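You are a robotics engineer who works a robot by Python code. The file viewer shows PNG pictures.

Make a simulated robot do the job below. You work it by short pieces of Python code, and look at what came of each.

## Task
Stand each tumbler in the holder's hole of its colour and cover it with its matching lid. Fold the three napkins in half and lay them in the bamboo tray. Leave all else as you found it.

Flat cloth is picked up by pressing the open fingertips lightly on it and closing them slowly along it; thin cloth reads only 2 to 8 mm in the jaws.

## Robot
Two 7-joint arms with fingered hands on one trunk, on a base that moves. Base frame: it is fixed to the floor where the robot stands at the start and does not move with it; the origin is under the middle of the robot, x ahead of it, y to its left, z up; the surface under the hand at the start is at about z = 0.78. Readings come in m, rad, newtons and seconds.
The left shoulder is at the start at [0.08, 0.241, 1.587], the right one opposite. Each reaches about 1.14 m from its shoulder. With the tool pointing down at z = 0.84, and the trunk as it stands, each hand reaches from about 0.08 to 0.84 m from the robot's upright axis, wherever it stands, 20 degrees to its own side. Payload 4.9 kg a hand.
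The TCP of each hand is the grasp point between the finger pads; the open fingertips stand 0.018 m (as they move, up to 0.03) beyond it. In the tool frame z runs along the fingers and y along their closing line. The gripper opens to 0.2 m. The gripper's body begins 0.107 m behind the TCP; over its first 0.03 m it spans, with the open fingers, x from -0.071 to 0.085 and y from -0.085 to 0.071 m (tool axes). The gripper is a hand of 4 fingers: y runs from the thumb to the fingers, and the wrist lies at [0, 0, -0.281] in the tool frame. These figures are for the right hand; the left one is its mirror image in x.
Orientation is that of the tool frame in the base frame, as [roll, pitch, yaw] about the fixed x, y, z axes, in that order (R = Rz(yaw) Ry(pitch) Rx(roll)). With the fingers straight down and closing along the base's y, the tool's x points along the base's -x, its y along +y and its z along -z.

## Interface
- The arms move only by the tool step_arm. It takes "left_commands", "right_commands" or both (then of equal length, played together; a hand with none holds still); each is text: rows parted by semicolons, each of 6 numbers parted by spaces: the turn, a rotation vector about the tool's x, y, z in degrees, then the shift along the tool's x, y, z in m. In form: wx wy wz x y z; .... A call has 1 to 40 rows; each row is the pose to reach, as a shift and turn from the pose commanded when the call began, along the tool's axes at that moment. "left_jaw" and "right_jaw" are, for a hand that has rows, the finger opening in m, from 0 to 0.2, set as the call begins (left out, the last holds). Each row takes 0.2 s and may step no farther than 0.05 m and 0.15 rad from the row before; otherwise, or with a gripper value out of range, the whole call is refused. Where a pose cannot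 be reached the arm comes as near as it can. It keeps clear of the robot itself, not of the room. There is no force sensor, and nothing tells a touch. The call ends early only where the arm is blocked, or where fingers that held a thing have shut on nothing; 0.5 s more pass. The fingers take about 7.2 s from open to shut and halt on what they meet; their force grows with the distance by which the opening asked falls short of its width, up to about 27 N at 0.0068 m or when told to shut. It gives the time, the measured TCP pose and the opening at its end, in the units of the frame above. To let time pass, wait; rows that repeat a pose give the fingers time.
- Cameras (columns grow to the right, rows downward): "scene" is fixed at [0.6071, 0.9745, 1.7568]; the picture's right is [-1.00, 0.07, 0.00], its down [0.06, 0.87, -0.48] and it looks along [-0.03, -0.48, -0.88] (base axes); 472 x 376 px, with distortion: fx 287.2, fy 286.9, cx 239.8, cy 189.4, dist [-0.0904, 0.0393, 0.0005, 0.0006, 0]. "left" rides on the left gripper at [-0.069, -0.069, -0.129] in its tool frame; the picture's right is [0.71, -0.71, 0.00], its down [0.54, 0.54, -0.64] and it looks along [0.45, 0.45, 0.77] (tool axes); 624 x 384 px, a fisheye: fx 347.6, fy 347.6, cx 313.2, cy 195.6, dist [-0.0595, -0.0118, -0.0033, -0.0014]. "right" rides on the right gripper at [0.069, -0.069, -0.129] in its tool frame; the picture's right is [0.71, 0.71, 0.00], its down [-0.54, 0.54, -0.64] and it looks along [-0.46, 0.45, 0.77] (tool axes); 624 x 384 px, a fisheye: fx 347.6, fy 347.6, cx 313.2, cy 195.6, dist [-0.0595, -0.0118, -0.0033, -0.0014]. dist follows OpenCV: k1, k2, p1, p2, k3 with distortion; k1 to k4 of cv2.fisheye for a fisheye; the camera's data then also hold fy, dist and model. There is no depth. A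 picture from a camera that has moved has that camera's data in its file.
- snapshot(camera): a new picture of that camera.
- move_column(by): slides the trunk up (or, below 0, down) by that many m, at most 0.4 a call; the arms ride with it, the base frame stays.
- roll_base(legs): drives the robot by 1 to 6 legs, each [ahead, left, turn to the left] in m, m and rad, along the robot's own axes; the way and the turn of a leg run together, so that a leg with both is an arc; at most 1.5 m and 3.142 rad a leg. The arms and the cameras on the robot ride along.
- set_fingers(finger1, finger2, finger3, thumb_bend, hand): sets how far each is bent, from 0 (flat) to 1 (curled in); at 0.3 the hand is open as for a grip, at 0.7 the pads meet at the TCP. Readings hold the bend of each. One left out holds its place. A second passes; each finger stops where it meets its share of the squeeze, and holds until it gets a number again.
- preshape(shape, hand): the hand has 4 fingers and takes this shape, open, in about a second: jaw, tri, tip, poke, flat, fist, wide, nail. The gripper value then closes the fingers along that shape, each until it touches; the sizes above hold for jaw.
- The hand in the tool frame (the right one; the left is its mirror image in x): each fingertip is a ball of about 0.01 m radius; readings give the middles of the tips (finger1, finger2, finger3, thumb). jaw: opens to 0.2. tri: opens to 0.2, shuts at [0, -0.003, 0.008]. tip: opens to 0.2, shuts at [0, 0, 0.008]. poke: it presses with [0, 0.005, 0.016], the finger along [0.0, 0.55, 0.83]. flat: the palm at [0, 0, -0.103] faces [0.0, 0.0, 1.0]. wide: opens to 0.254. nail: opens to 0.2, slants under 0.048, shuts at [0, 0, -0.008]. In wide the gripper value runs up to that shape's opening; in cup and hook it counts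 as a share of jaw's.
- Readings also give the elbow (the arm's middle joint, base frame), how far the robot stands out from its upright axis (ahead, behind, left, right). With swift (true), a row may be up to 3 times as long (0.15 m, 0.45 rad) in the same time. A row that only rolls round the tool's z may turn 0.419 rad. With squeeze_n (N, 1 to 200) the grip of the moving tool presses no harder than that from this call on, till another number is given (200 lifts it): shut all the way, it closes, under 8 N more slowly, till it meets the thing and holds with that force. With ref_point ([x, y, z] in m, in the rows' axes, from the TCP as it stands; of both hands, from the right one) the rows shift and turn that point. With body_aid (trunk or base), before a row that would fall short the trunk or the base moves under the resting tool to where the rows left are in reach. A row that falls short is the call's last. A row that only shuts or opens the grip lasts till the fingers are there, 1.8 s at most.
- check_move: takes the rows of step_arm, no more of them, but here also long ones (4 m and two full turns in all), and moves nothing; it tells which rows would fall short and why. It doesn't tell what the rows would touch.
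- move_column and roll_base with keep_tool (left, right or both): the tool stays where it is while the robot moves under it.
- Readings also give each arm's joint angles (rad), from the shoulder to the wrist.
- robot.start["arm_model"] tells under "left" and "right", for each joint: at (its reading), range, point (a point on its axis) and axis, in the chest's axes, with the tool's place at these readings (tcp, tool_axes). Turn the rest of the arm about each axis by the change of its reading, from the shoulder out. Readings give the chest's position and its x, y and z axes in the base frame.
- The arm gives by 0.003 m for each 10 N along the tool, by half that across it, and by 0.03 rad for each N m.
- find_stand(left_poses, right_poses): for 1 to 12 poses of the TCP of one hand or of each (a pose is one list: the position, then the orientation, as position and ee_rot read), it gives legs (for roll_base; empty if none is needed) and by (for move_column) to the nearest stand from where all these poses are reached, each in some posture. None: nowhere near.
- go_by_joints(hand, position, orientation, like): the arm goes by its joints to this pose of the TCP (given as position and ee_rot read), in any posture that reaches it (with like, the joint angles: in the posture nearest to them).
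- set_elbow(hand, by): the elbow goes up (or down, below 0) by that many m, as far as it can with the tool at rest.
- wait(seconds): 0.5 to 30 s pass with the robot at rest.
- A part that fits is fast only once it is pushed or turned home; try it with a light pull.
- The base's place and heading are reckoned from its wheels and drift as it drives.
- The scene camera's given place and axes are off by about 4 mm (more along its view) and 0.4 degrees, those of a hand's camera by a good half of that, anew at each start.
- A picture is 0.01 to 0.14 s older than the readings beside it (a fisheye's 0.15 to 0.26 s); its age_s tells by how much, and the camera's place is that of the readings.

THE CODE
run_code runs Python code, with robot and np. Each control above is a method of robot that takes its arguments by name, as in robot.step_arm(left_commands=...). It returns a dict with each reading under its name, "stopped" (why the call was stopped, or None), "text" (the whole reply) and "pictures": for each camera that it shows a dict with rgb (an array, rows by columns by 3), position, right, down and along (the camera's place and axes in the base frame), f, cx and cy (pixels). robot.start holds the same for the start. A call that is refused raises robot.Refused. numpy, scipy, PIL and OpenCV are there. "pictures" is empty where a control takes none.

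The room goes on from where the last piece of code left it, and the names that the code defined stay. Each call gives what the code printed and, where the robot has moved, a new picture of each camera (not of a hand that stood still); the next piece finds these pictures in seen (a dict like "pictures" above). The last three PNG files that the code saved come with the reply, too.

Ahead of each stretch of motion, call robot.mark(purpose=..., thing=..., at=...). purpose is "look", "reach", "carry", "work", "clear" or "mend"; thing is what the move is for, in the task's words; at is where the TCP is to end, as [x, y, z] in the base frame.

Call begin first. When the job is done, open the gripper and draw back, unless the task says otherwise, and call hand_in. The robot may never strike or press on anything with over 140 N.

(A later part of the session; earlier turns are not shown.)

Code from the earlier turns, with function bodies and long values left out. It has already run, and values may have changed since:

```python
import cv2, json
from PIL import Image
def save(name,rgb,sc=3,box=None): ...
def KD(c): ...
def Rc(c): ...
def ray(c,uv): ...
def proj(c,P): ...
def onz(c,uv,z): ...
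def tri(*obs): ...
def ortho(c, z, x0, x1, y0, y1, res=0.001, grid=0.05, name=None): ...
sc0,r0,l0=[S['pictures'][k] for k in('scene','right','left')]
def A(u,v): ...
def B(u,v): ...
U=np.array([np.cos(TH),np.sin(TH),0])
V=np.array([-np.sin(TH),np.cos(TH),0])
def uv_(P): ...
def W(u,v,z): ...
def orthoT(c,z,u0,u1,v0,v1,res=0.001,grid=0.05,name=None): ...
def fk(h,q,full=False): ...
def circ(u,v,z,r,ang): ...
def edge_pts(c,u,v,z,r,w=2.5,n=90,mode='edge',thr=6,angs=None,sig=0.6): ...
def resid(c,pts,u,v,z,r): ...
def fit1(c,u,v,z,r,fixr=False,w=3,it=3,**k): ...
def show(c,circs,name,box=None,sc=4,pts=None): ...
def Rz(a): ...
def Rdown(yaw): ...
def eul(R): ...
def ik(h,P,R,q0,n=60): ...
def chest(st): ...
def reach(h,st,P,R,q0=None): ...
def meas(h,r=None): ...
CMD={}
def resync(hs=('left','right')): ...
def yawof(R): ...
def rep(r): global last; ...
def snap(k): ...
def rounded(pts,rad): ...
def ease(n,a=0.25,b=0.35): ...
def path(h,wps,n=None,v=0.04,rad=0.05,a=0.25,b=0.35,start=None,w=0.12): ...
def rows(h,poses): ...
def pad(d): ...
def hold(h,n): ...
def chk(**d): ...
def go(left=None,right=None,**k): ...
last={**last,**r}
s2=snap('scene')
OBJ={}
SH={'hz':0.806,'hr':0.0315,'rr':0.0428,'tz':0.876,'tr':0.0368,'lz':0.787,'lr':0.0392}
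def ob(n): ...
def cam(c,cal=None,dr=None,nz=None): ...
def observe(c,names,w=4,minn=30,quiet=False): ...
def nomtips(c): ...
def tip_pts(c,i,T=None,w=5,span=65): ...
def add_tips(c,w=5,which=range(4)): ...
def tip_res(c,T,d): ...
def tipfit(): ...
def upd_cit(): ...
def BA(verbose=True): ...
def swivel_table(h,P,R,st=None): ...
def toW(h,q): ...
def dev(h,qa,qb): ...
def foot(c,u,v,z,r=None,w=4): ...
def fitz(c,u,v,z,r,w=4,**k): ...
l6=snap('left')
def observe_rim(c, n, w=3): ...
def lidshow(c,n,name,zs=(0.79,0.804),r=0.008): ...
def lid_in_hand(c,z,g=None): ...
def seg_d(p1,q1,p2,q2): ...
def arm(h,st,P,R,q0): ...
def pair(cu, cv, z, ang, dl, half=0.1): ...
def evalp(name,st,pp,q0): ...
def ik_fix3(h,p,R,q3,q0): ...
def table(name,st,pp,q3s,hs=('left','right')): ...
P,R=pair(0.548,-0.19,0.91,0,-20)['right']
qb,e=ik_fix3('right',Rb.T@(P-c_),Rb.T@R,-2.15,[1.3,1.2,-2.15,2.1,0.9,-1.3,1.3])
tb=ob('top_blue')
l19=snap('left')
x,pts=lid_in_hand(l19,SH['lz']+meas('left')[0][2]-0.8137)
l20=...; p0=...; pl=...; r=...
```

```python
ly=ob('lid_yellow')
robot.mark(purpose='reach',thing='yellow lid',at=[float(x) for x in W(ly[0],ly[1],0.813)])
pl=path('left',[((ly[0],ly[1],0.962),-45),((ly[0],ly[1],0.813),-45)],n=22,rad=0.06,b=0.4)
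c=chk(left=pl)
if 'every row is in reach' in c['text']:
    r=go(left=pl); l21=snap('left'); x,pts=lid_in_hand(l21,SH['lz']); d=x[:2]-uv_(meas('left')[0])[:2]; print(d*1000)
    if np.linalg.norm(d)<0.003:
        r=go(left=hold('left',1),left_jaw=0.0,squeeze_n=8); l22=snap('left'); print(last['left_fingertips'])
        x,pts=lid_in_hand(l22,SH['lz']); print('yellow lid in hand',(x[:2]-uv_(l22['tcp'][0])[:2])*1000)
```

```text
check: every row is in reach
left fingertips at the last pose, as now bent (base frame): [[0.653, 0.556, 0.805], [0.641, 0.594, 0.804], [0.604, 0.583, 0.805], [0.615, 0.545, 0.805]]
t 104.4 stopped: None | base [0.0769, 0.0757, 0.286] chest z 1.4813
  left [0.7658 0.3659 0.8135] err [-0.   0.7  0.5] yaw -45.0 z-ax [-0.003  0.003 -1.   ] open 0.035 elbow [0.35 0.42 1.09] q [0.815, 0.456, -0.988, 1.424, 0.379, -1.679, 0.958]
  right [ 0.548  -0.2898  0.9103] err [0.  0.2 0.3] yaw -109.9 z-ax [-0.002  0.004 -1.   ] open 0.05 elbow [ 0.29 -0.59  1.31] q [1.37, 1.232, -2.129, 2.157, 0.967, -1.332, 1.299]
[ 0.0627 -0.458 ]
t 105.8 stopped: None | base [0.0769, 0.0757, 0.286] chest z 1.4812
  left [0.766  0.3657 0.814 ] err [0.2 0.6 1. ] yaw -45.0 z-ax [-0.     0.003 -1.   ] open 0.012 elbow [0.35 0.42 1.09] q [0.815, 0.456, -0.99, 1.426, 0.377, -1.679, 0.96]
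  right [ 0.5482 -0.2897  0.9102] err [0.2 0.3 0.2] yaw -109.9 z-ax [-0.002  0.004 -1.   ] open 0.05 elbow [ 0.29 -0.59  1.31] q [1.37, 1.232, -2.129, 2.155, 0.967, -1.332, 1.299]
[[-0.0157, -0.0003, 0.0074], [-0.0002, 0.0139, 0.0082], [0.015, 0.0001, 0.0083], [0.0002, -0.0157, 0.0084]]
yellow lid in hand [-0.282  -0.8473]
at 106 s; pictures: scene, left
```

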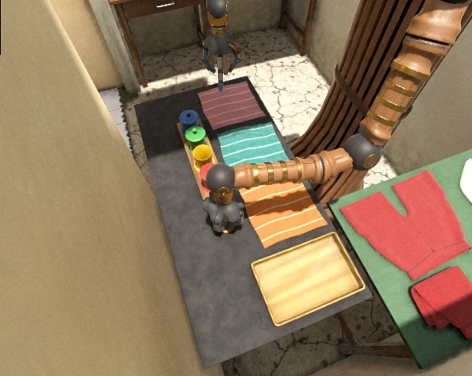

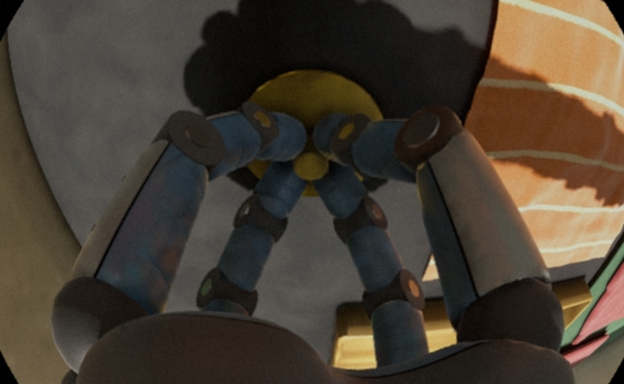

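```python
ty=ob('top_yellow'); p0=uv_(CMD['left'][0])
robot.mark(purpose='carry',thing='yellow lid',at=[float(x) for x in W(ty[0],ty[1],0.914)])
pl=path('left',[((p0[0],p0[1],0.97),-45),((ty[0]+0.0003,ty[1]+0.0006,0.97),-45),((ty[0]+0.0003,ty[1]+0.0006,0.933),-45)],n=16,rad=[0.07,0.03])
c=chk(left=pl)
if 'every row is in reach' in c['text']:
    r=go(left=pl); l23=snap('left'); observe(l23,['ring_yellow','cov_red','cov_green'],w=2.5,minn=20); BA(False)
    x,pts=lid_in_hand(l23,SH['lz']+meas('left')[0][2]-0.8140); print('yellow lid',x,'top',ob('top_yellow'))
    show({**cam(l23),'rgb':np.clip((l23['rgb']/255.)**0.6*255,0,255).astype(np.uint8)},[x,ob('top_yellow'),ob('in_top_yellow')],'a.png',(220,10,400,230),6)
```

```text
check: every row is in reach
left fingertips at the last pose, as now bent (base frame): [[0.713, 0.317, 0.925], [0.706, 0.336, 0.925], [0.686, 0.331, 0.925], [0.692, 0.31, 0.925]]
t 109.5 stopped: None | base [0.0769, 0.0757, 0.286] chest z 1.4811
  left [0.7625 0.1091 0.9331] err [-0.7 -0.4  0.1] yaw -45.0 z-ax [-0.003  0.003 -1.   ] open 0.0115 elbow [0.43 0.34 1.12] q [0.349, 0.56, -0.925, 1.581, 0.464, -1.904, 1.452]
  right [ 0.548  -0.29    0.9103] err [-0.   0.   0.3] yaw -109.9 z-ax [-0.002  0.004 -1.   ] open 0.05 elbow [ 0.29 -0.59  1.31] q [1.368, 1.232, -2.129, 2.159, 0.967, -1.332, 1.3]
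left ring_yellow [0.763  0.1084 0.8114 0.0424] 48 d [0.1 0.1 0.  0.1] 
left cov_red [0.7627 0.2042 0.889  0.0388] 39 d [-0.   1.7  0.  -0.3] 
left cov_green [0.7628 0.0143 0.889  0.0395] 27 d [-0.2 -0.1  0.   0.5] 
yellow lid [0.7619 0.1081 0.9079 0.0391] top [0.7629 0.1089 0.887  0.0359]
at 109 s; pictures: scene, left, a.png
```

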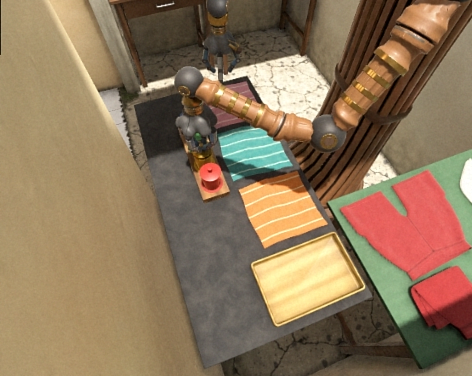

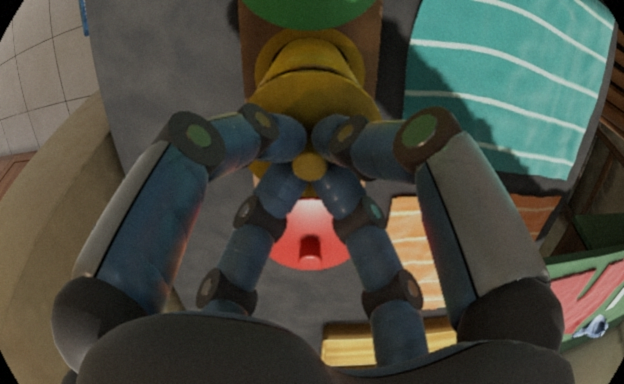

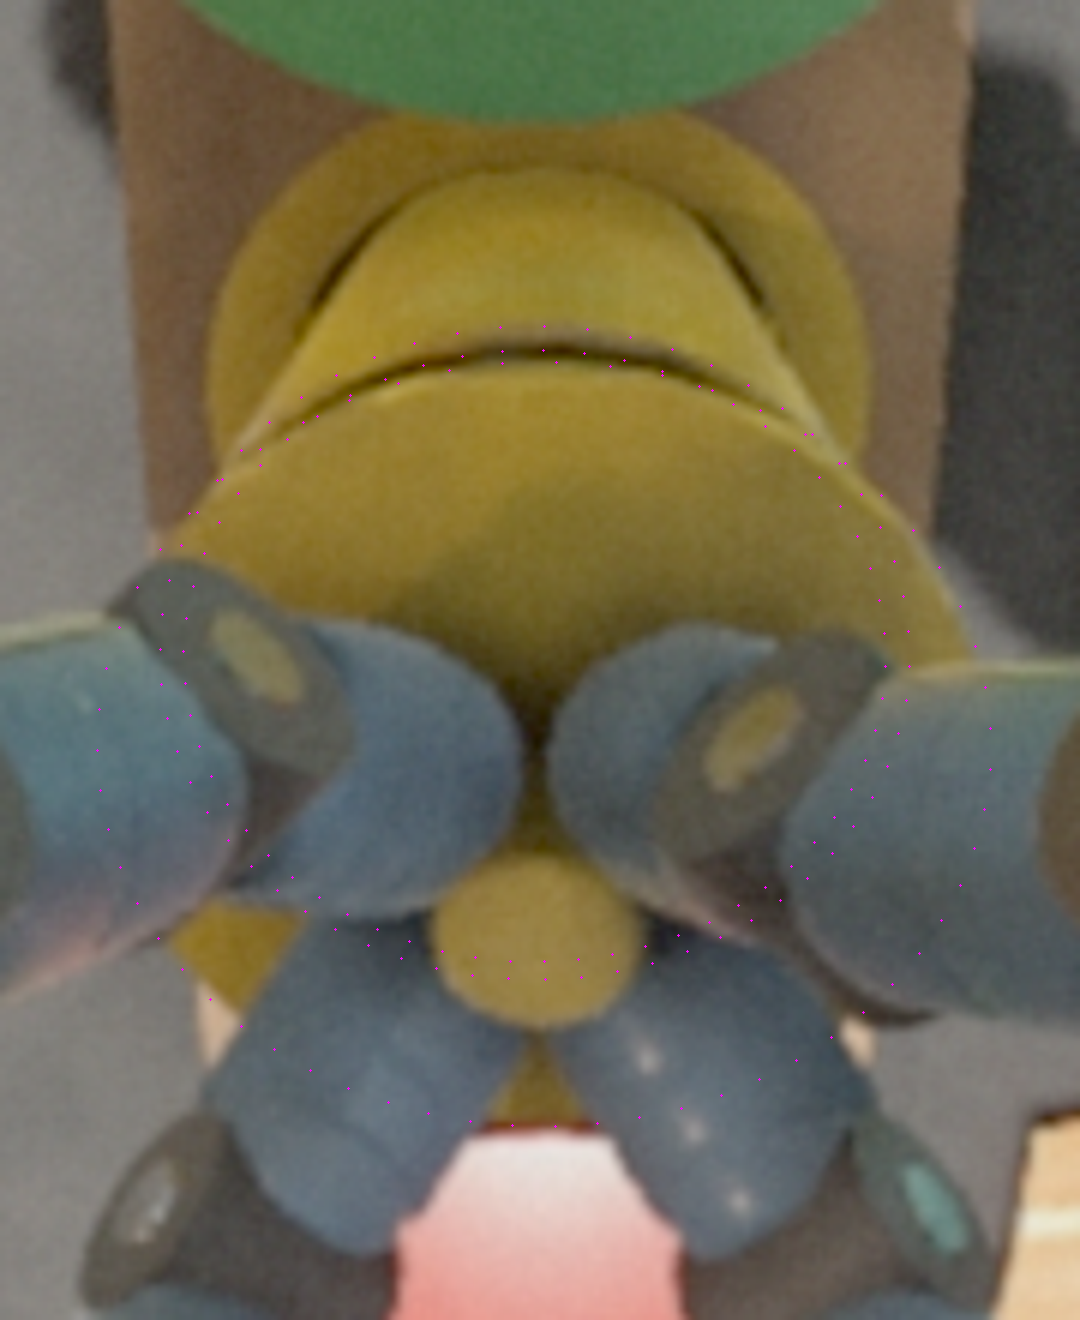

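```python
p0=uv_(CMD['left'][0])
pl=path('left',[((p0[0]+0.0008,p0[1]+0.0005,0.927),-45),((p0[0]+0.0008,p0[1]+0.0005,0.912),-45)],n=7,b=0.5,rad=0.002)
r=go(left=pl)
if not r['stopped'] and meas('left')[0][2]<0.916:
    robot.mark(purpose='clear',thing='yellow lid',at=[float(x) for x in W(p0[0],p0[1],0.962)])
    p0=uv_(CMD['left'][0]); pl=[(W(p0[0],p0[1],0.914),Rdown(-45))]*4; pl=pl+path('left',[((p0[0],p0[1],0.962),-45)],n=4,b=0.2,start=pl[-1])
    r=go(left=pl,left_jaw=0.05,squeeze_n=200); l24=snap('left'); r17=snap('right')
    OBJ['cov_yellow']=[0.7629,0.1089,'cz','lr']; observe(l24,['cov_yellow','cov_red'],w=2.5,minn=25); BA(False)
ims=[orthoT(cam(c),0.782,0.39,0.72,-0.35,-0.02,0.0006,0.05) for c in(r17,r0,s2)]
Image.fromarray(np.hstack(ims)).save('a.png')
ims=[orthoT(cam(c),0.782,0.39,0.72,-0.07,0.26,0.0006,0.05) for c in(l24,l6,s2)]
Image.fromarray(np.hstack(ims)).save('b.png')
```

```text
t 111.0 stopped: None | base [0.0769, 0.0757, 0.286] chest z 1.4812
  left [0.7638 0.1103 0.9141] err [-0.2  0.3  2.1] yaw -45.0 z-ax [ 0.001  0.001 -1.   ] open 0.0113 elbow [0.43 0.34 1.11] q [0.349, 0.545, -0.929, 1.552, 0.447, -1.866, 1.436]
  right [ 0.5479 -0.2901  0.9104] err [-0.1 -0.1  0.4] yaw -109.9 z-ax [-0.002  0.004 -1.   ] open 0.05 elbow [ 0.29 -0.59  1.31] q [1.368, 1.232, -2.129, 2.159, 0.967, -1.332, 1.3]
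t 113.0 stopped: None | base [0.0769, 0.0757, 0.286] chest z 1.4807
  left [0.7638 0.1099 0.9627] err [-0.2 -0.1  0.7] yaw -45.0 z-ax [-0.002  0.001 -1.   ] open 0.0516 elbow [0.44 0.35 1.12] q [0.344, 0.586, -0.909, 1.621, 0.492, -1.958, 1.471]
  right [ 0.5481 -0.29    0.9102] err [ 0.1 -0.   0.2] yaw -109.9 z-ax [-0.002  0.004 -1.   ] open 0.05 elbow [ 0.29 -0.59  1.31] q [1.368, 1.234, -2.129, 2.159, 0.967, -1.333, 1.3]
left cov_yellow [0.7633 0.1111 0.8891 0.0396] 64 d [0.4 2.2 0.  0.5] 
left cov_red [0.7627 0.2042 0.8891 0.0416] 38 d [0.1 1.4 0.  2.5] REJECT
at 113 s; pictures: scene, left, a.png, b.png
```

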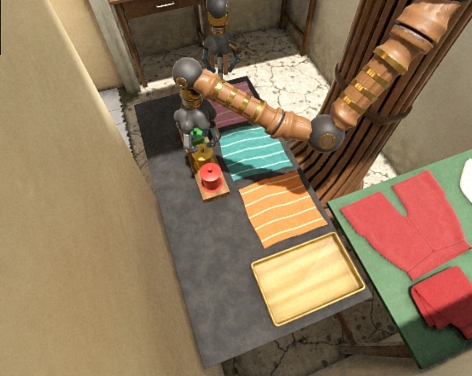

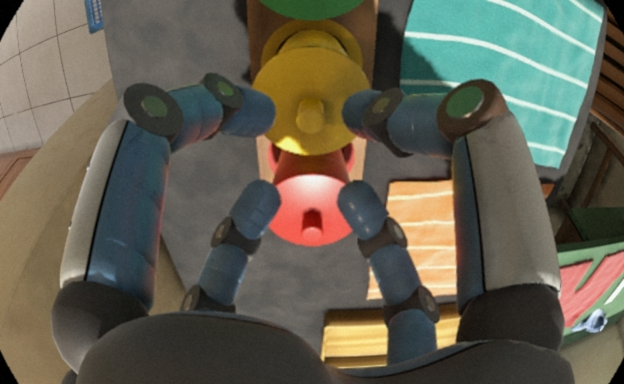

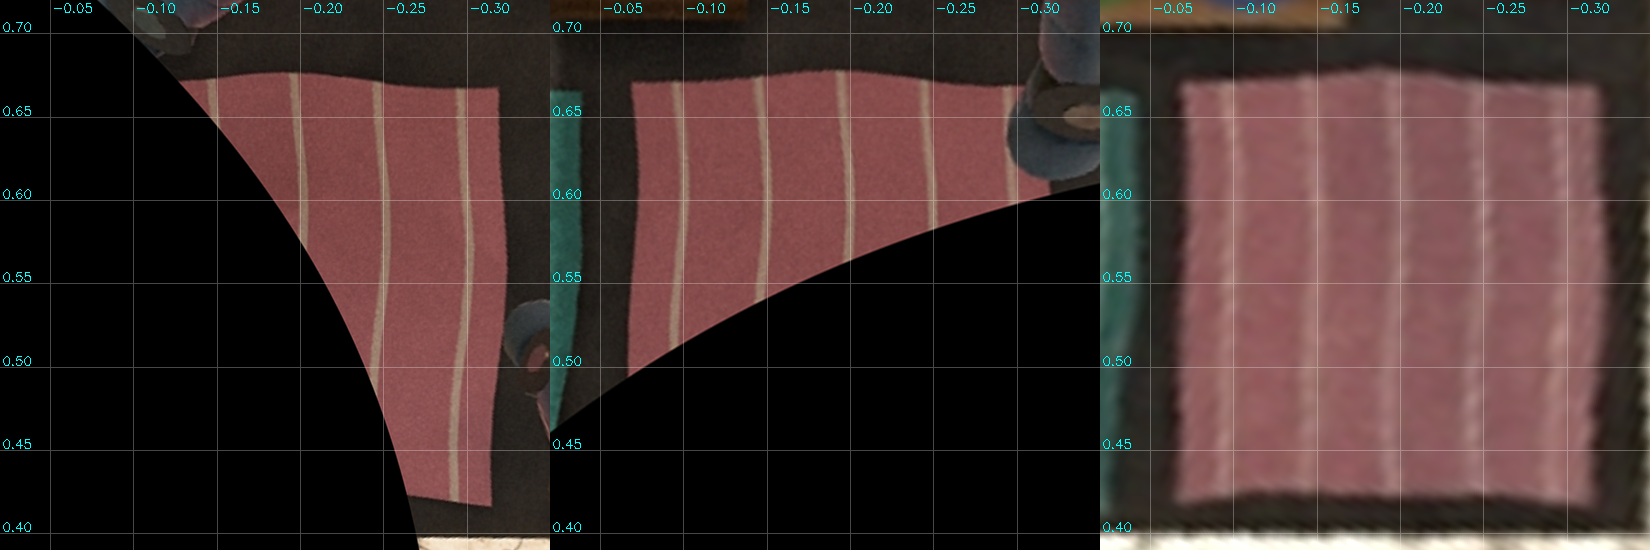

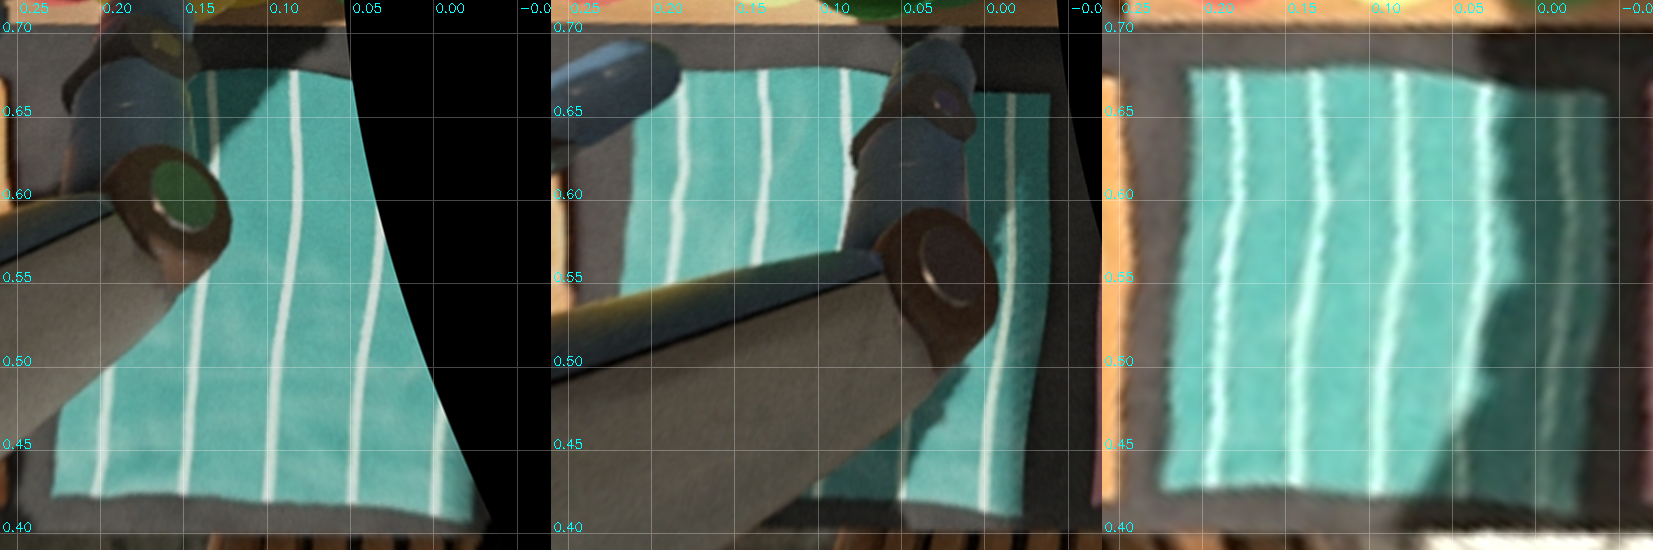

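```python
robot.mark(purpose='reach',thing='purple napkin',at=[float(x) for x in W(0.5463,-0.094,0.80)])
r=robot.preshape(shape='tip',hand='left'); rep(r)
r=robot.set_elbow(hand='left',by=0.2); rep(r)
resync(('left',))
for dl in(-15,-20):
    yw=-90+dl+1
    pl=path('left',[((0.60,-0.06,0.955),yw),((0.5463,-0.094,0.90),yw),((0.5463,-0.094,0.83),yw)],n=24,rad=[0.05,0.03])
    pr=hold('right',12)+path('right',[((0.5427,-0.299,0.89),yw),((0.5427,-0.299,0.83),yw)],n=12,rad=0.02)
    c=chk(left=pl,right=pr)
```

```text
t 113.9 stopped: None | base [0.0769, 0.0757, 0.286] chest z 1.4807
  left [0.7639 0.1101 0.9624] err [-0.1  0.2  0.4] yaw -45.0 z-ax [-0.002  0.002 -1.   ] open 0.1891 elbow [0.44 0.35 1.12] q [0.342, 0.586, -0.909, 1.62, 0.492, -1.96, 1.471]
  right [ 0.5481 -0.29    0.9103] err [ 0.1 -0.   0.3] yaw -109.9 z-ax [-0.002  0.004 -1.   ] open 0.05 elbow [ 0.29 -0.59  1.31] q [1.37, 1.234, -2.129, 2.159, 0.967, -1.333, 1.3]
t 116.3 stopped: None | base [0.0769, 0.0757, 0.286] chest z 1.4802
  left [0.7638 0.1097 0.9621] err [-0.2 -0.2  0.1] yaw -44.9 z-ax [-0.001  0.003 -1.   ] open 0.1998 elbow [0.55 0.47 1.31] q [0.541, 1.203, -1.728, 1.621, 1.187, -1.443, 1.929]
  right [ 0.5481 -0.29    0.9101] err [ 0.1 -0.   0.1] yaw -109.9 z-ax [-0.002  0.004 -1.   ] open 0.05 elbow [ 0.29 -0.59  1.31] q [1.37, 1.234, -2.129, 2.161, 0.967, -1.333, 1.3]
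check: every row is in reach
left fingertips at the last pose, as now bent (base frame): [[0.557, -0.079, 0.844], [0.66, 0.072, 0.822], [0.543, 0.213, 0.843], [0.44, 0.062, 0.822]]
right fingertips at the last pose, as now bent (base frame): [[0.599, 0.015, 0.843], [0.641, -0.129, 0.822], [0.613, -0.276, 0.843], [0.571, -0.132, 0.822]]
check: every row is in reach
left fingertips at the last pose, as now bent (base frame): [[0.544, -0.079, 0.844], [0.66, 0.062, 0.823], [0.556, 0.213, 0.843], [0.44, 0.072, 0.822]]
right fingertips at the last pose, as now bent (base frame): [[0.612, 0.015, 0.843], [0.641, -0.132, 0.822], [0.6, -0.276, 0.843], [0.571, -0.129, 0.822]]
at 116 s; pictures: scene, left
```

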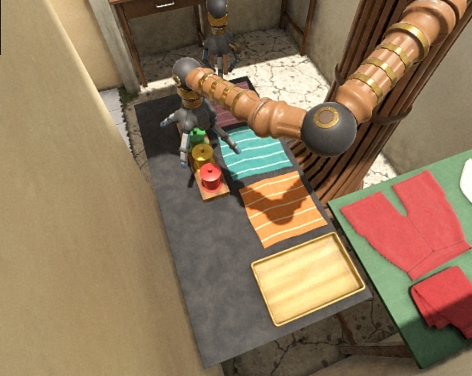

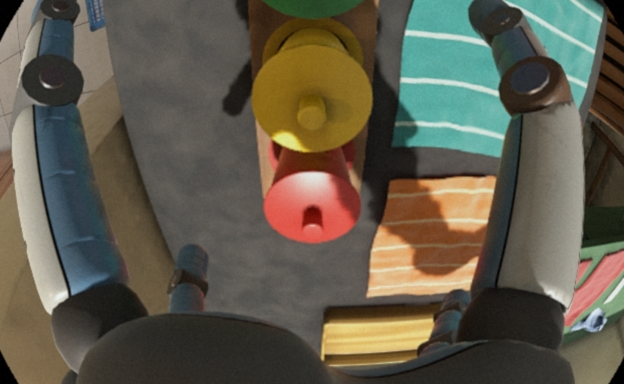

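```python
def hand_pts(h,P,R,o):
    m=1 if h=='right' else -1; segs=[]; pip=np.interp(o,[0,0.05,0.1,0.2],[0.064,0.076,0.086,0.092])
    for s in(1,-1):
        segs+=[((s*0.056,0,-0.135),(s*0.108,0,-0.07),0.014),((s*0.108,0,-0.07),(s*0.142,0,-0.009),0.012)]
        segs+=[((0,s*0.056,-0.135),(0,s*pip,-0.055),0.014),((0,s*pip,-0.055),(0,s*(o/2+0.01),0.008),0.0115)]
    segs+=[((m*0.069,-0.069,-0.129),(m*0.03,-0.03,-0.2),0.02),((0,0,-0.16),(0,0,-0.281),0.06)]
    t=np.linspace(0,1,9)[:,None]; X=np.concatenate([np.array(a)*(1-t)+np.array(b)*t for a,b,_ in segs]); rr=np.repeat([s[2] for s in segs],9)
    return P+X@R.T,rr
TRAY=dict(u0=0.420,u1=0.738,v0=0.540,v1=0.748,z=0.811)
def clear(pl,pr,ol=0.05,orr=0.05,sh=(0,0)):
    pp=pad({'l':pl,'r':pr}); n=len(pp['l']); ol=np.broadcast_to(ol,n) if np.ndim(ol)==0 else ol; orr=np.broadcast_to(orr,n) if np.ndim(orr)==0 else orr; hh=[];tt=[];ty=[]
    for i in range(n):
        A_,ra=hand_pts('left',*pp['l'][i],ol[i]); B_,rb=hand_pts('right',*pp['r'][i],orr[i])
        hh.append((np.linalg.norm(A_[:,None]-B_[None],axis=2)-ra[:,None]-rb[None]).min())
        X=np.r_[A_,B_]; rx=np.r_[ra,rb]; u=X@U-sh[0]; v=X@V-sh[1]
        tt.append(min((np.hypot(np.maximum(np.hypot(u-0.763,v-vv)-0.04,0),np.maximum(X[:,2]-0.913,0))-rx).min() for vv in(-0.081,0.014,0.109,0.203)))
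        du=np.abs(u-(TRAY['u0']+TRAY['u1'])/2)-(TRAY['u1']-TRAY['u0'])/2; dv=np.abs(v-(TRAY['v0']+TRAY['v1'])/2)-(TRAY['v1']-TRAY['v0'])/2
        sd=np.hypot(np.maximum(du,0),np.maximum(dv,0))+np.minimum(np.maximum(du,dv),0); dw=np.maximum(np.abs(sd+0.004)-0.004,0)
        ty.append((np.hypot(dw,np.maximum(X[:,2]-TRAY['z'],0))-rx).min())
    print('clearance hands %.3f (row %d) tumblers %.3f (row %d) tray rim %.3f (row %d) of %d'%(min(hh),np.argmin(hh),min(tt),np.argmin(tt),min(ty),np.argmin(ty),n))
yw=-105
pl=path('left',[((0.56,0.04,0.955),yw),((0.5463,-0.094,0.905),yw),((0.5463,-0.094,0.815),yw)],n=27,rad=[0.07,0.04],a=0.2,b=0.3)
pr=hold('right',15)+path('right',[((0.5427,-0.299,0.89),yw),((0.5427,-0.299,0.815),yw)],n=12,rad=0.02)
clear(pl,pr,np.maximum(0.2-0.0055*np.arange(27),0.05),0.05); c=chk(left=pl,right=pr)
```

```text
clearance hands 0.020 (row 18) tumblers 0.026 (row 7) tray rim 0.349 (row 5) of 27
check: every row is in reach
left fingertips at the last pose, as now bent (base frame): [[0.554, -0.079, 0.829], [0.66, 0.07, 0.807], [0.546, 0.213, 0.828], [0.44, 0.064, 0.807]]
right fingertips at the last pose, as now bent (base frame): [[0.601, 0.015, 0.828], [0.641, -0.129, 0.807], [0.61, -0.276, 0.828], [0.571, -0.132, 0.807]]
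at 116 s; pictures: scene
```

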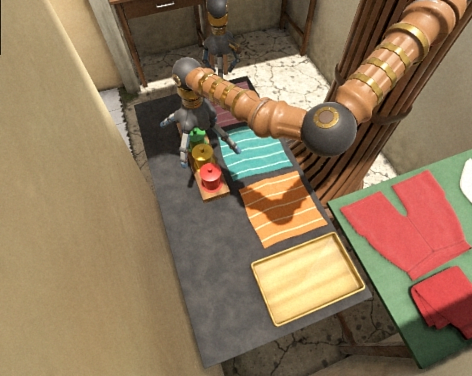

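```python
r=go(left=pl,right=pr,left_jaw=0.05); l25=snap('left'); r18=snap('right'); s5=snap('scene'); print(last['left_fingertips'],last['right_fingertips'])
save('a.png',s5['rgb'],6,(160,30,320,190))
```

```text
t 122.0 stopped: None | base [0.0769, 0.0757, 0.286] chest z 1.4803
  left [ 0.5463 -0.0936  0.8156] err [0.  0.4 0.6] yaw -105.2 z-ax [ 0.001 -0.002 -1.   ] open 0.0503 elbow [0.56 0.3  1.24] q [0.133, 1.04, -1.953, 1.628, 0.984, -1.272, 1.433]
  right [ 0.5427 -0.2986  0.815 ] err [-0.   0.4  0. ] yaw -105.1 z-ax [ 0.001  0.004 -1.   ] open 0.05 elbow [ 0.28 -0.57  1.27] q [1.363, 1.143, -2.255, 1.988, 0.853, -1.201, 1.175]
[[-0.1451, 0.0, -0.0133], [0.0004, 0.0338, 0.0081], [0.1464, 0.0005, -0.0128], [0.0001, -0.0352, 0.0075]] [[0.1457, 0.0002, -0.0135], [-0.0003, 0.0353, 0.0078], [-0.1454, 0.0006, -0.0139], [0.0005, -0.035, 0.0084]]
at 122 s; pictures: scene, right, left, a.png
```

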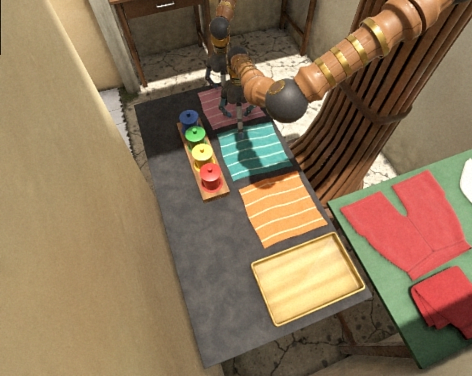

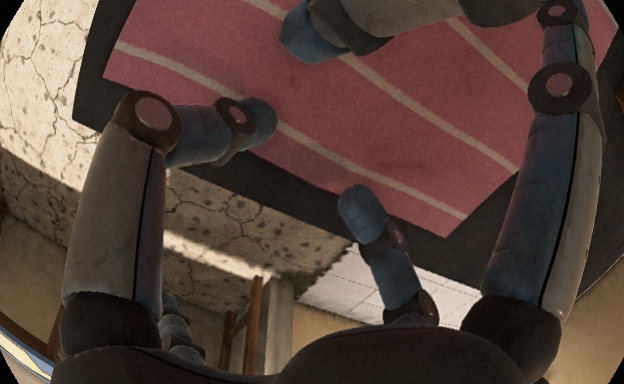

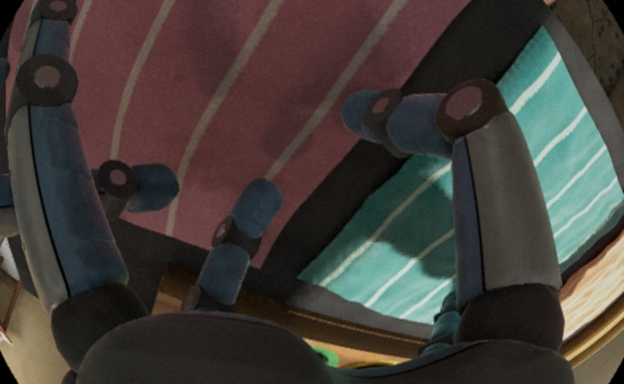

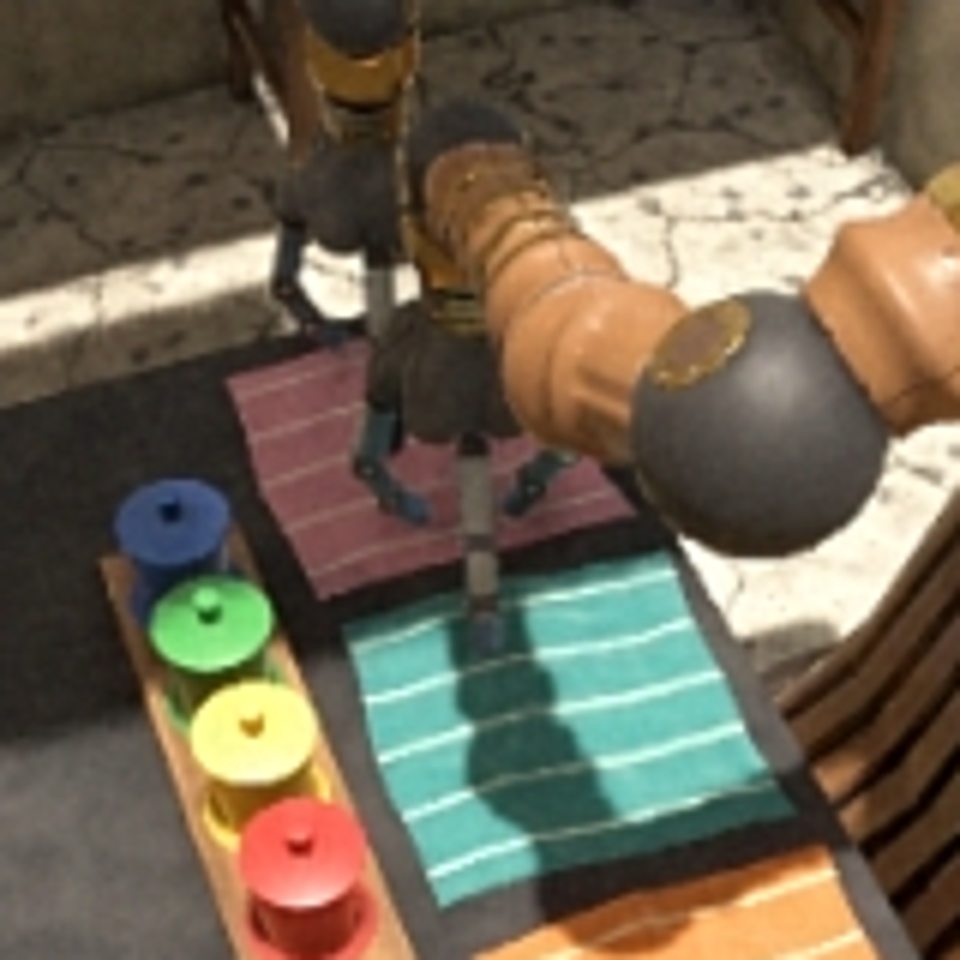

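```python
def corner(c,p,win=4):
    g=cv2.cvtColor(c['rgb'],cv2.COLOR_RGB2GRAY).astype(np.float32)
    return cv2.cornerSubPix(g,np.array([[p]],np.float32),(win,win),(-1,-1),(3,50,0.01))[0,0]
for a,b in(((153,52),(103,77)),((417,160),(446,238))):
    pa,pb=corner(r17,a),corner(r18,b); P,e=tri((cam(r17),pa),(cam(r18),pb)); print(pa,pb,uv_(P),e)
pa=corner(l25,(299,278)); pb=corner(l6,(427,12)); P,e=tri((cam(l25),pa),(cam(l6),pb)); print(pa,pb,uv_(P),e)
pa=corner(l25,(258,269)); pb=corner(l20,(409,69)); P,e=tri((cam(l25),pa),(cam(l20),pb)); print(pa,pb,uv_(P),e)
ims=[orthoT(cam(c),0.782,0.39,0.72,-0.35,-0.02,0.0006,0.05) for c in(l25,r18)]
Image.fromarray(np.hstack(ims)).save('a.png')
```

```text
[151.6328  53.3709] [101.772   76.9189] [ 0.4164 -0.3148  0.7817] [0.3, 0.3]
[414.503  161.2797] [444.6486 237.7066] [ 0.6675 -0.3186  0.782 ] [0.1, 0.1]
[296.024  277.3175] [425.6457  10.4272] [ 0.6636 -0.0383  0.782 ] [0.9, 0.9]
[259.0972 268.5897] [408.886   69.3471] [ 0.67   -0.0675  0.7805] [0.8, 0.8]
at 122 s; pictures: a.png
```

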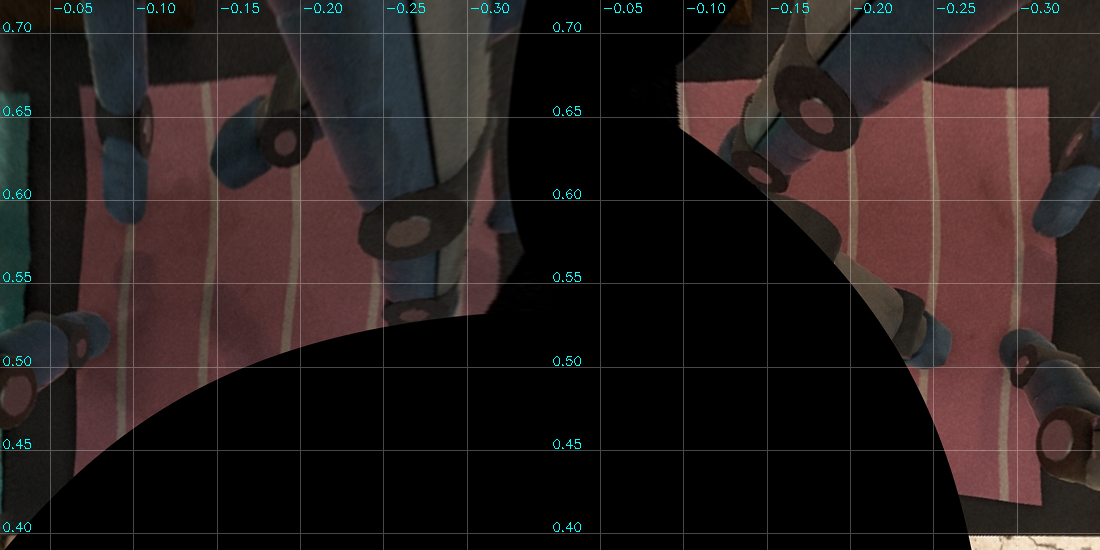

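```python
pl=path('left',[((0.5455,-0.094,0.7982),yw)],n=5,b=0.7); pr=path('right',[((0.5427,-0.299,0.7982),yw)],n=5,b=0.7)
r=go(left=pl,right=pr); print(last['left_fingertips'],last['right_fingertips'])
```

```text
t 123.4 stopped: None | base [0.0769, 0.0757, 0.286] chest z 1.4811
  left [ 0.5445 -0.0936  0.7994] err [-1.   0.4  1.2] yaw -105.2 z-ax [-0.    -0.002 -1.   ] open 0.0504 elbow [0.55 0.3  1.23] q [0.127, 1.016, -1.96, 1.592, 0.97, -1.251, 1.419]
  right [ 0.5428 -0.2989  0.7996] err [0.1 0.1 1.4] yaw -105.1 z-ax [ 0.006  0.001 -1.   ] open 0.051 elbow [ 0.29 -0.57  1.27] q [1.354, 1.129, -2.274, 1.953, 0.836, -1.173, 1.175]
[[-0.1451, 0.0, -0.0133], [0.0004, 0.0338, 0.0081], [0.1464, 0.0005, -0.0128], [0.0001, -0.0352, 0.0075]] [[0.1457, 0.0002, -0.0135], [-0.0003, 0.0353, 0.0078], [-0.1454, 0.0006, -0.0139], [0.0005, -0.035, 0.0084]]
at 123 s; pictures: scene, right, left
```

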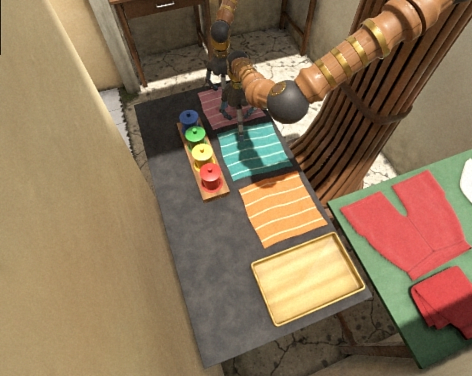

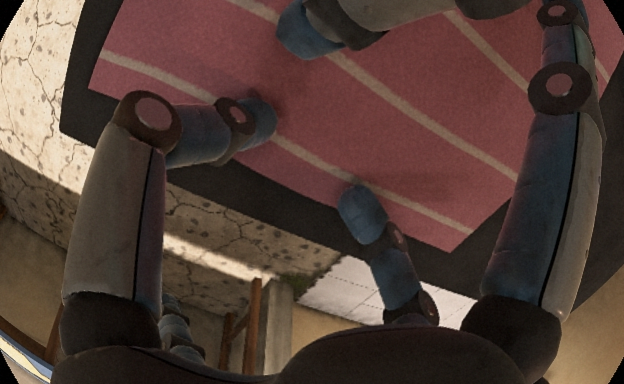

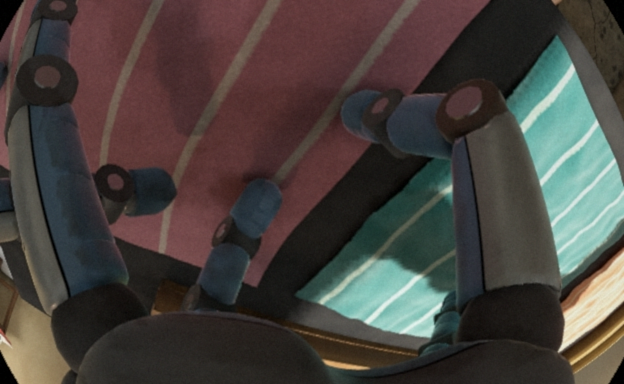

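```python
robot.mark(purpose='work',thing='purple napkin',at=[float(x) for x in W(0.5427,-0.299,0.94)])
r=go(left=hold('left',10),right=hold('right',10),left_jaw=0.0,right_jaw=0.0,squeeze_n=20); print(last['left_fingertips'],last['right_fingertips'])
l26=snap('left'); r19=snap('right'); s6=snap('scene')
save('a.png',r19['rgb'],2.4); save('b.png',l26['rgb'],2.4); save('c.png',s6['rgb'],6,(160,30,320,190))
```

```text
t 125.7 stopped: stopped in row 1 (right hand): the held thing left the tool; the commanded pose is now the measured one | base [0.0768, 0.0757, 0.286] chest z 1.481
  left [ 0.545  -0.0936  0.7986] err [-0.5  0.4  0.4] yaw -105.2 z-ax [ 0.001 -0.002 -1.   ] open 0.0132 elbow [0.55 0.3  1.23] q [0.127, 1.016, -1.96, 1.592, 0.969, -1.251, 1.421]
  right [ 0.5427 -0.2997  0.8008] err [-0.  -0.7  2.6] yaw -105.1 z-ax [ 0.001  0.004 -1.   ] open 0.0 elbow [ 0.28 -0.57  1.27] q [1.354, 1.133, -2.272, 1.955, 0.843, -1.175, 1.171]
clock: 125.7
left_position: [0.5489, 0.067, 0.7986]
left_ee_rot: [3.14, 0.002, 1.597]
left_opening: 0.0132
left_shape: tip
left_bend: [0.16, 0.76, 0.16, 0.66]
left_fingertips: [[-0.1306, 0.0006, -0.0022], [-0.0002, -0.0032, -0.0034], [0.1311, 0.0002, -0.002], [-0.0005, -0.016, 0.0033]]
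left_joint angles: [0.127, 1.016, -1.96, 1.592, 0.969, -1.251, 1.421]
left_elbow: [0.442, 0.441, 1.232]
right_position: [0.6059, -0.1311, 0.8008]
right_ee_rot: [3.142, -0.004, 1.599]
right_opening: 0.0
right_shape: tip
right_bend: [0.0, 0.66, 0.0, 0.7]
right_fingertips: [[0.1457, 0.0002, -0.0135], [0.0005, 0.0184, 0.0084], [-0.1447, -0.0001, -0.0119], [-0.0005, -0.0032, 0.0093]]
right_joint angles: [1.354, 1.133, -2.272, 1.955, 0.843, -1.175, 1.171]
right_elbow: [0.437, -0.465, 1.267]
left joints allow a turn about the tool's z of: [4.712, -2.269]
right joints allow a turn about the tool's z of: [2.269, -4.538]
trunk travel left (down, up): [-0.499, 0.341]
robot x, y, heading: [0.0768, 0.0757, 0.286]
stands out: [0.55, 0.3, 0.32, 0.71]
chest position: [0.0825, 0.0728, 1.481]
chest axes: [[0.96, 0.28, -0.0037], [-0.28, 0.96, 0.0021], [0.0041, -0.001, 1.0]]
stopped in row 1 (right hand): the held thing left the tool; the commanded pose is now the measured one
[[-0.1306, 0.0006, -0.0022], [-0.0002, -0.0032, -0.0034], [0.1311, 0.0002, -0.002], [-0.0005, -0.016, 0.0033]] [[0.1457, 0.0002, -0.0135], [0.0005, 0.0184, 0.0084], [-0.1447, -0.0001, -0.0119], [-0.0005, -0.0032, 0.0093]]
at 126 s; pictures: scene, right, left, a.png, b.png, c.png
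```

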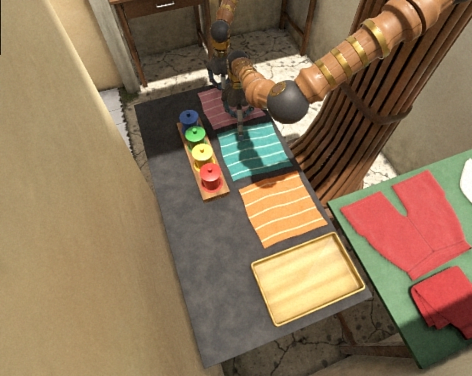

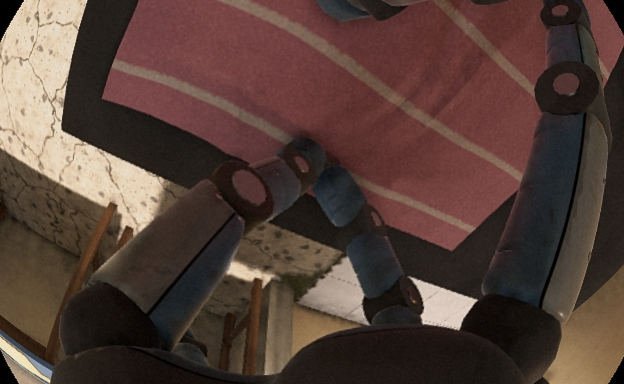

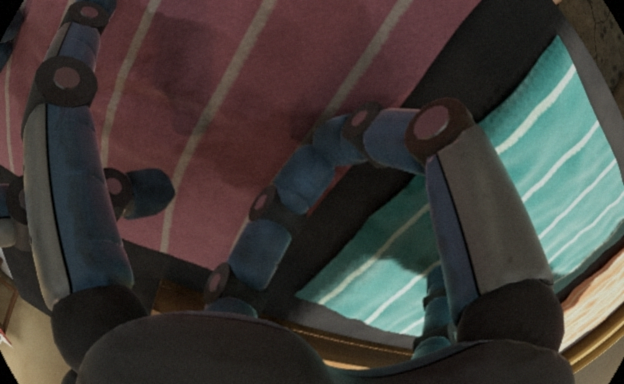

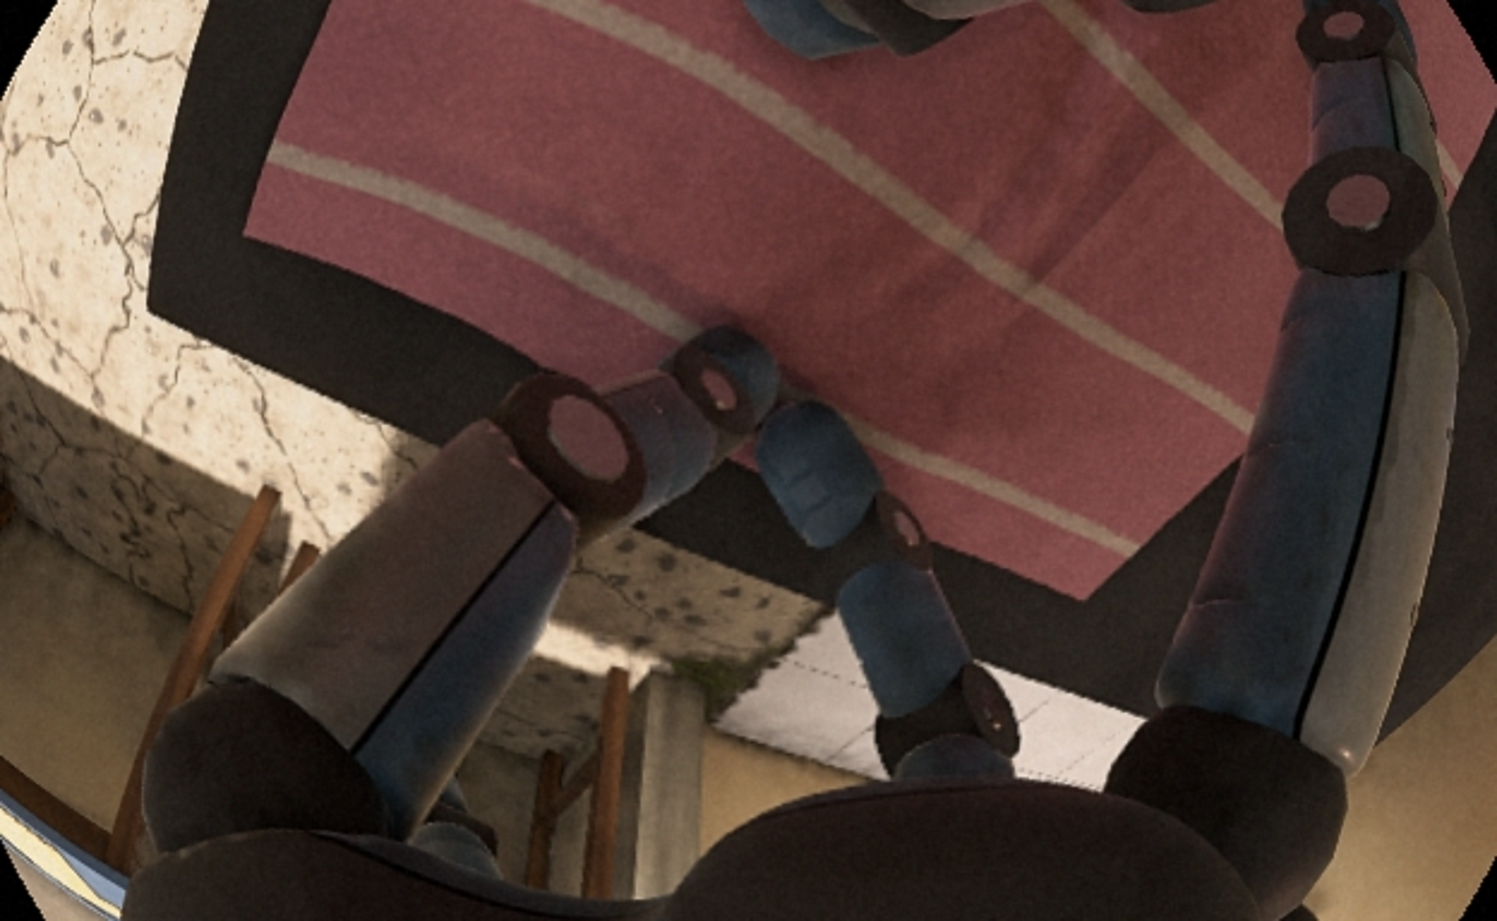

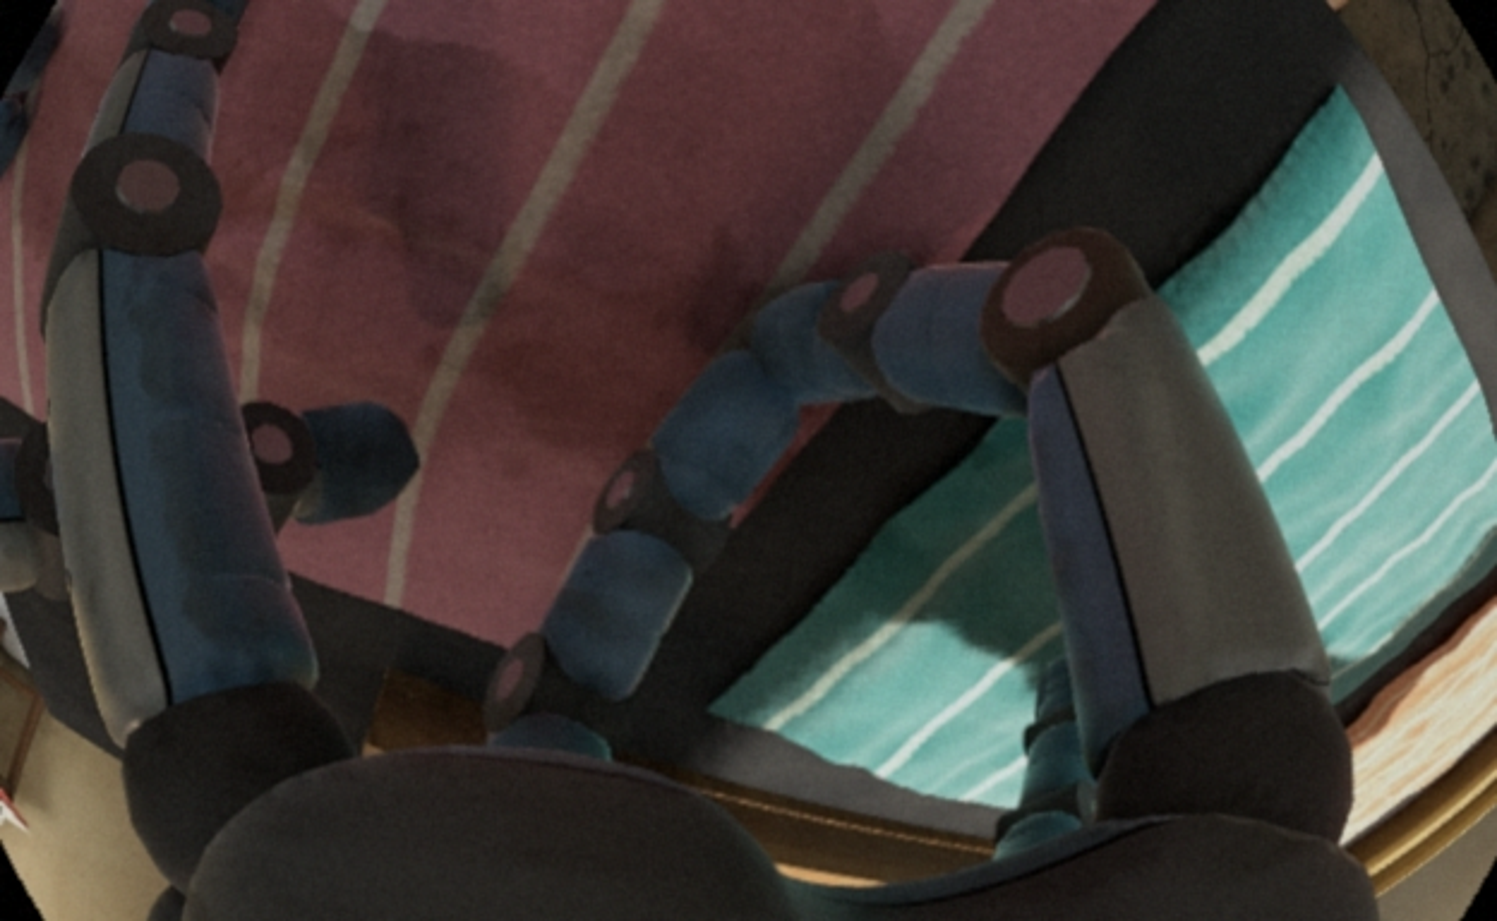

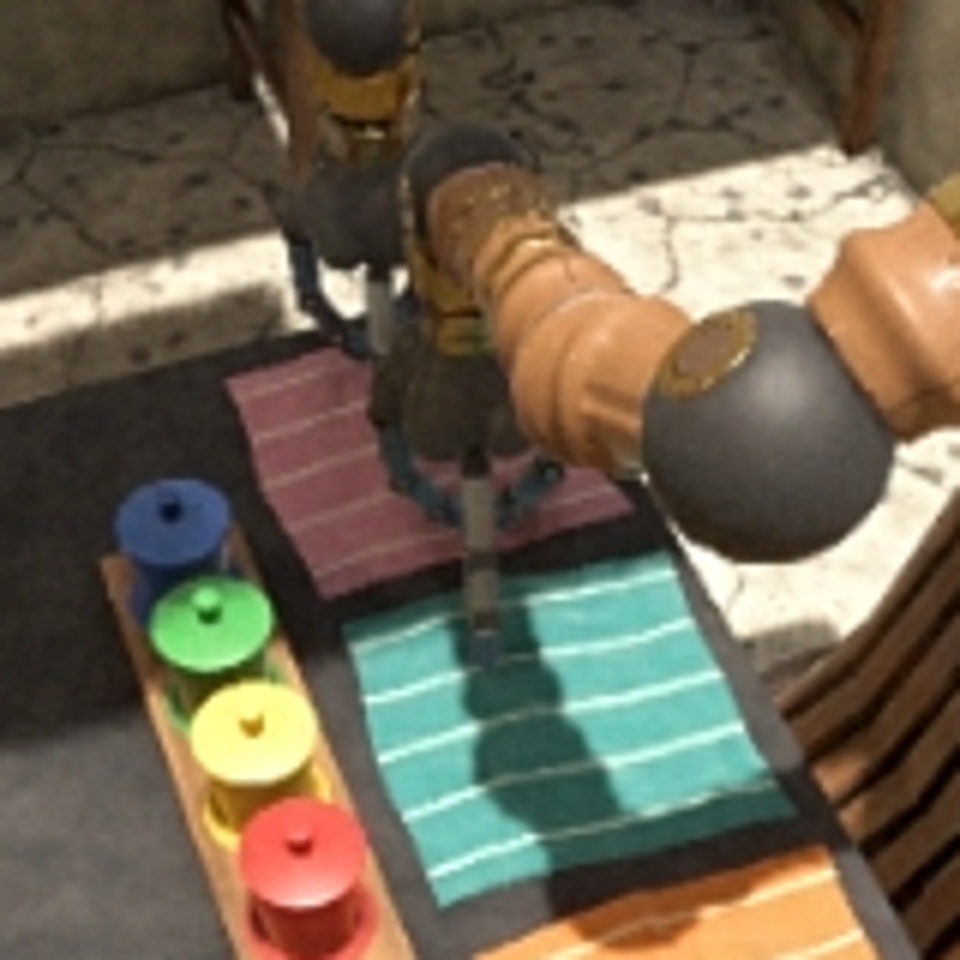

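```python
resync()
def mark_tips(im,h,u1,v1,res):
    P,R=meas(h)
    for t in last[h+'_fingertips']:
        q=uv_(P+R@np.array(t)); cv2.circle(im,(int((v1-q[1])/res),int((u1-q[0])/res)),int(0.01/res),(0,255,0),1)
def br(im,g=0.6): return np.clip((im/255.)**g*255,0,255).astype(np.uint8)
ims=[br(orthoT(cam(c),0.782,0.39,0.72,-0.35,-0.02,0.0005,0.05)) for c in(l25,l26,r18,r19)]
for im in ims[1::2]:
    for h in('left','right'): mark_tips(im,h,0.72,-0.02,0.0005)
Image.fromarray(np.vstack([np.hstack(ims[:2]),np.hstack(ims[2:])])).save('a.png')
```

```text
at 126 s; pictures: a.png
```

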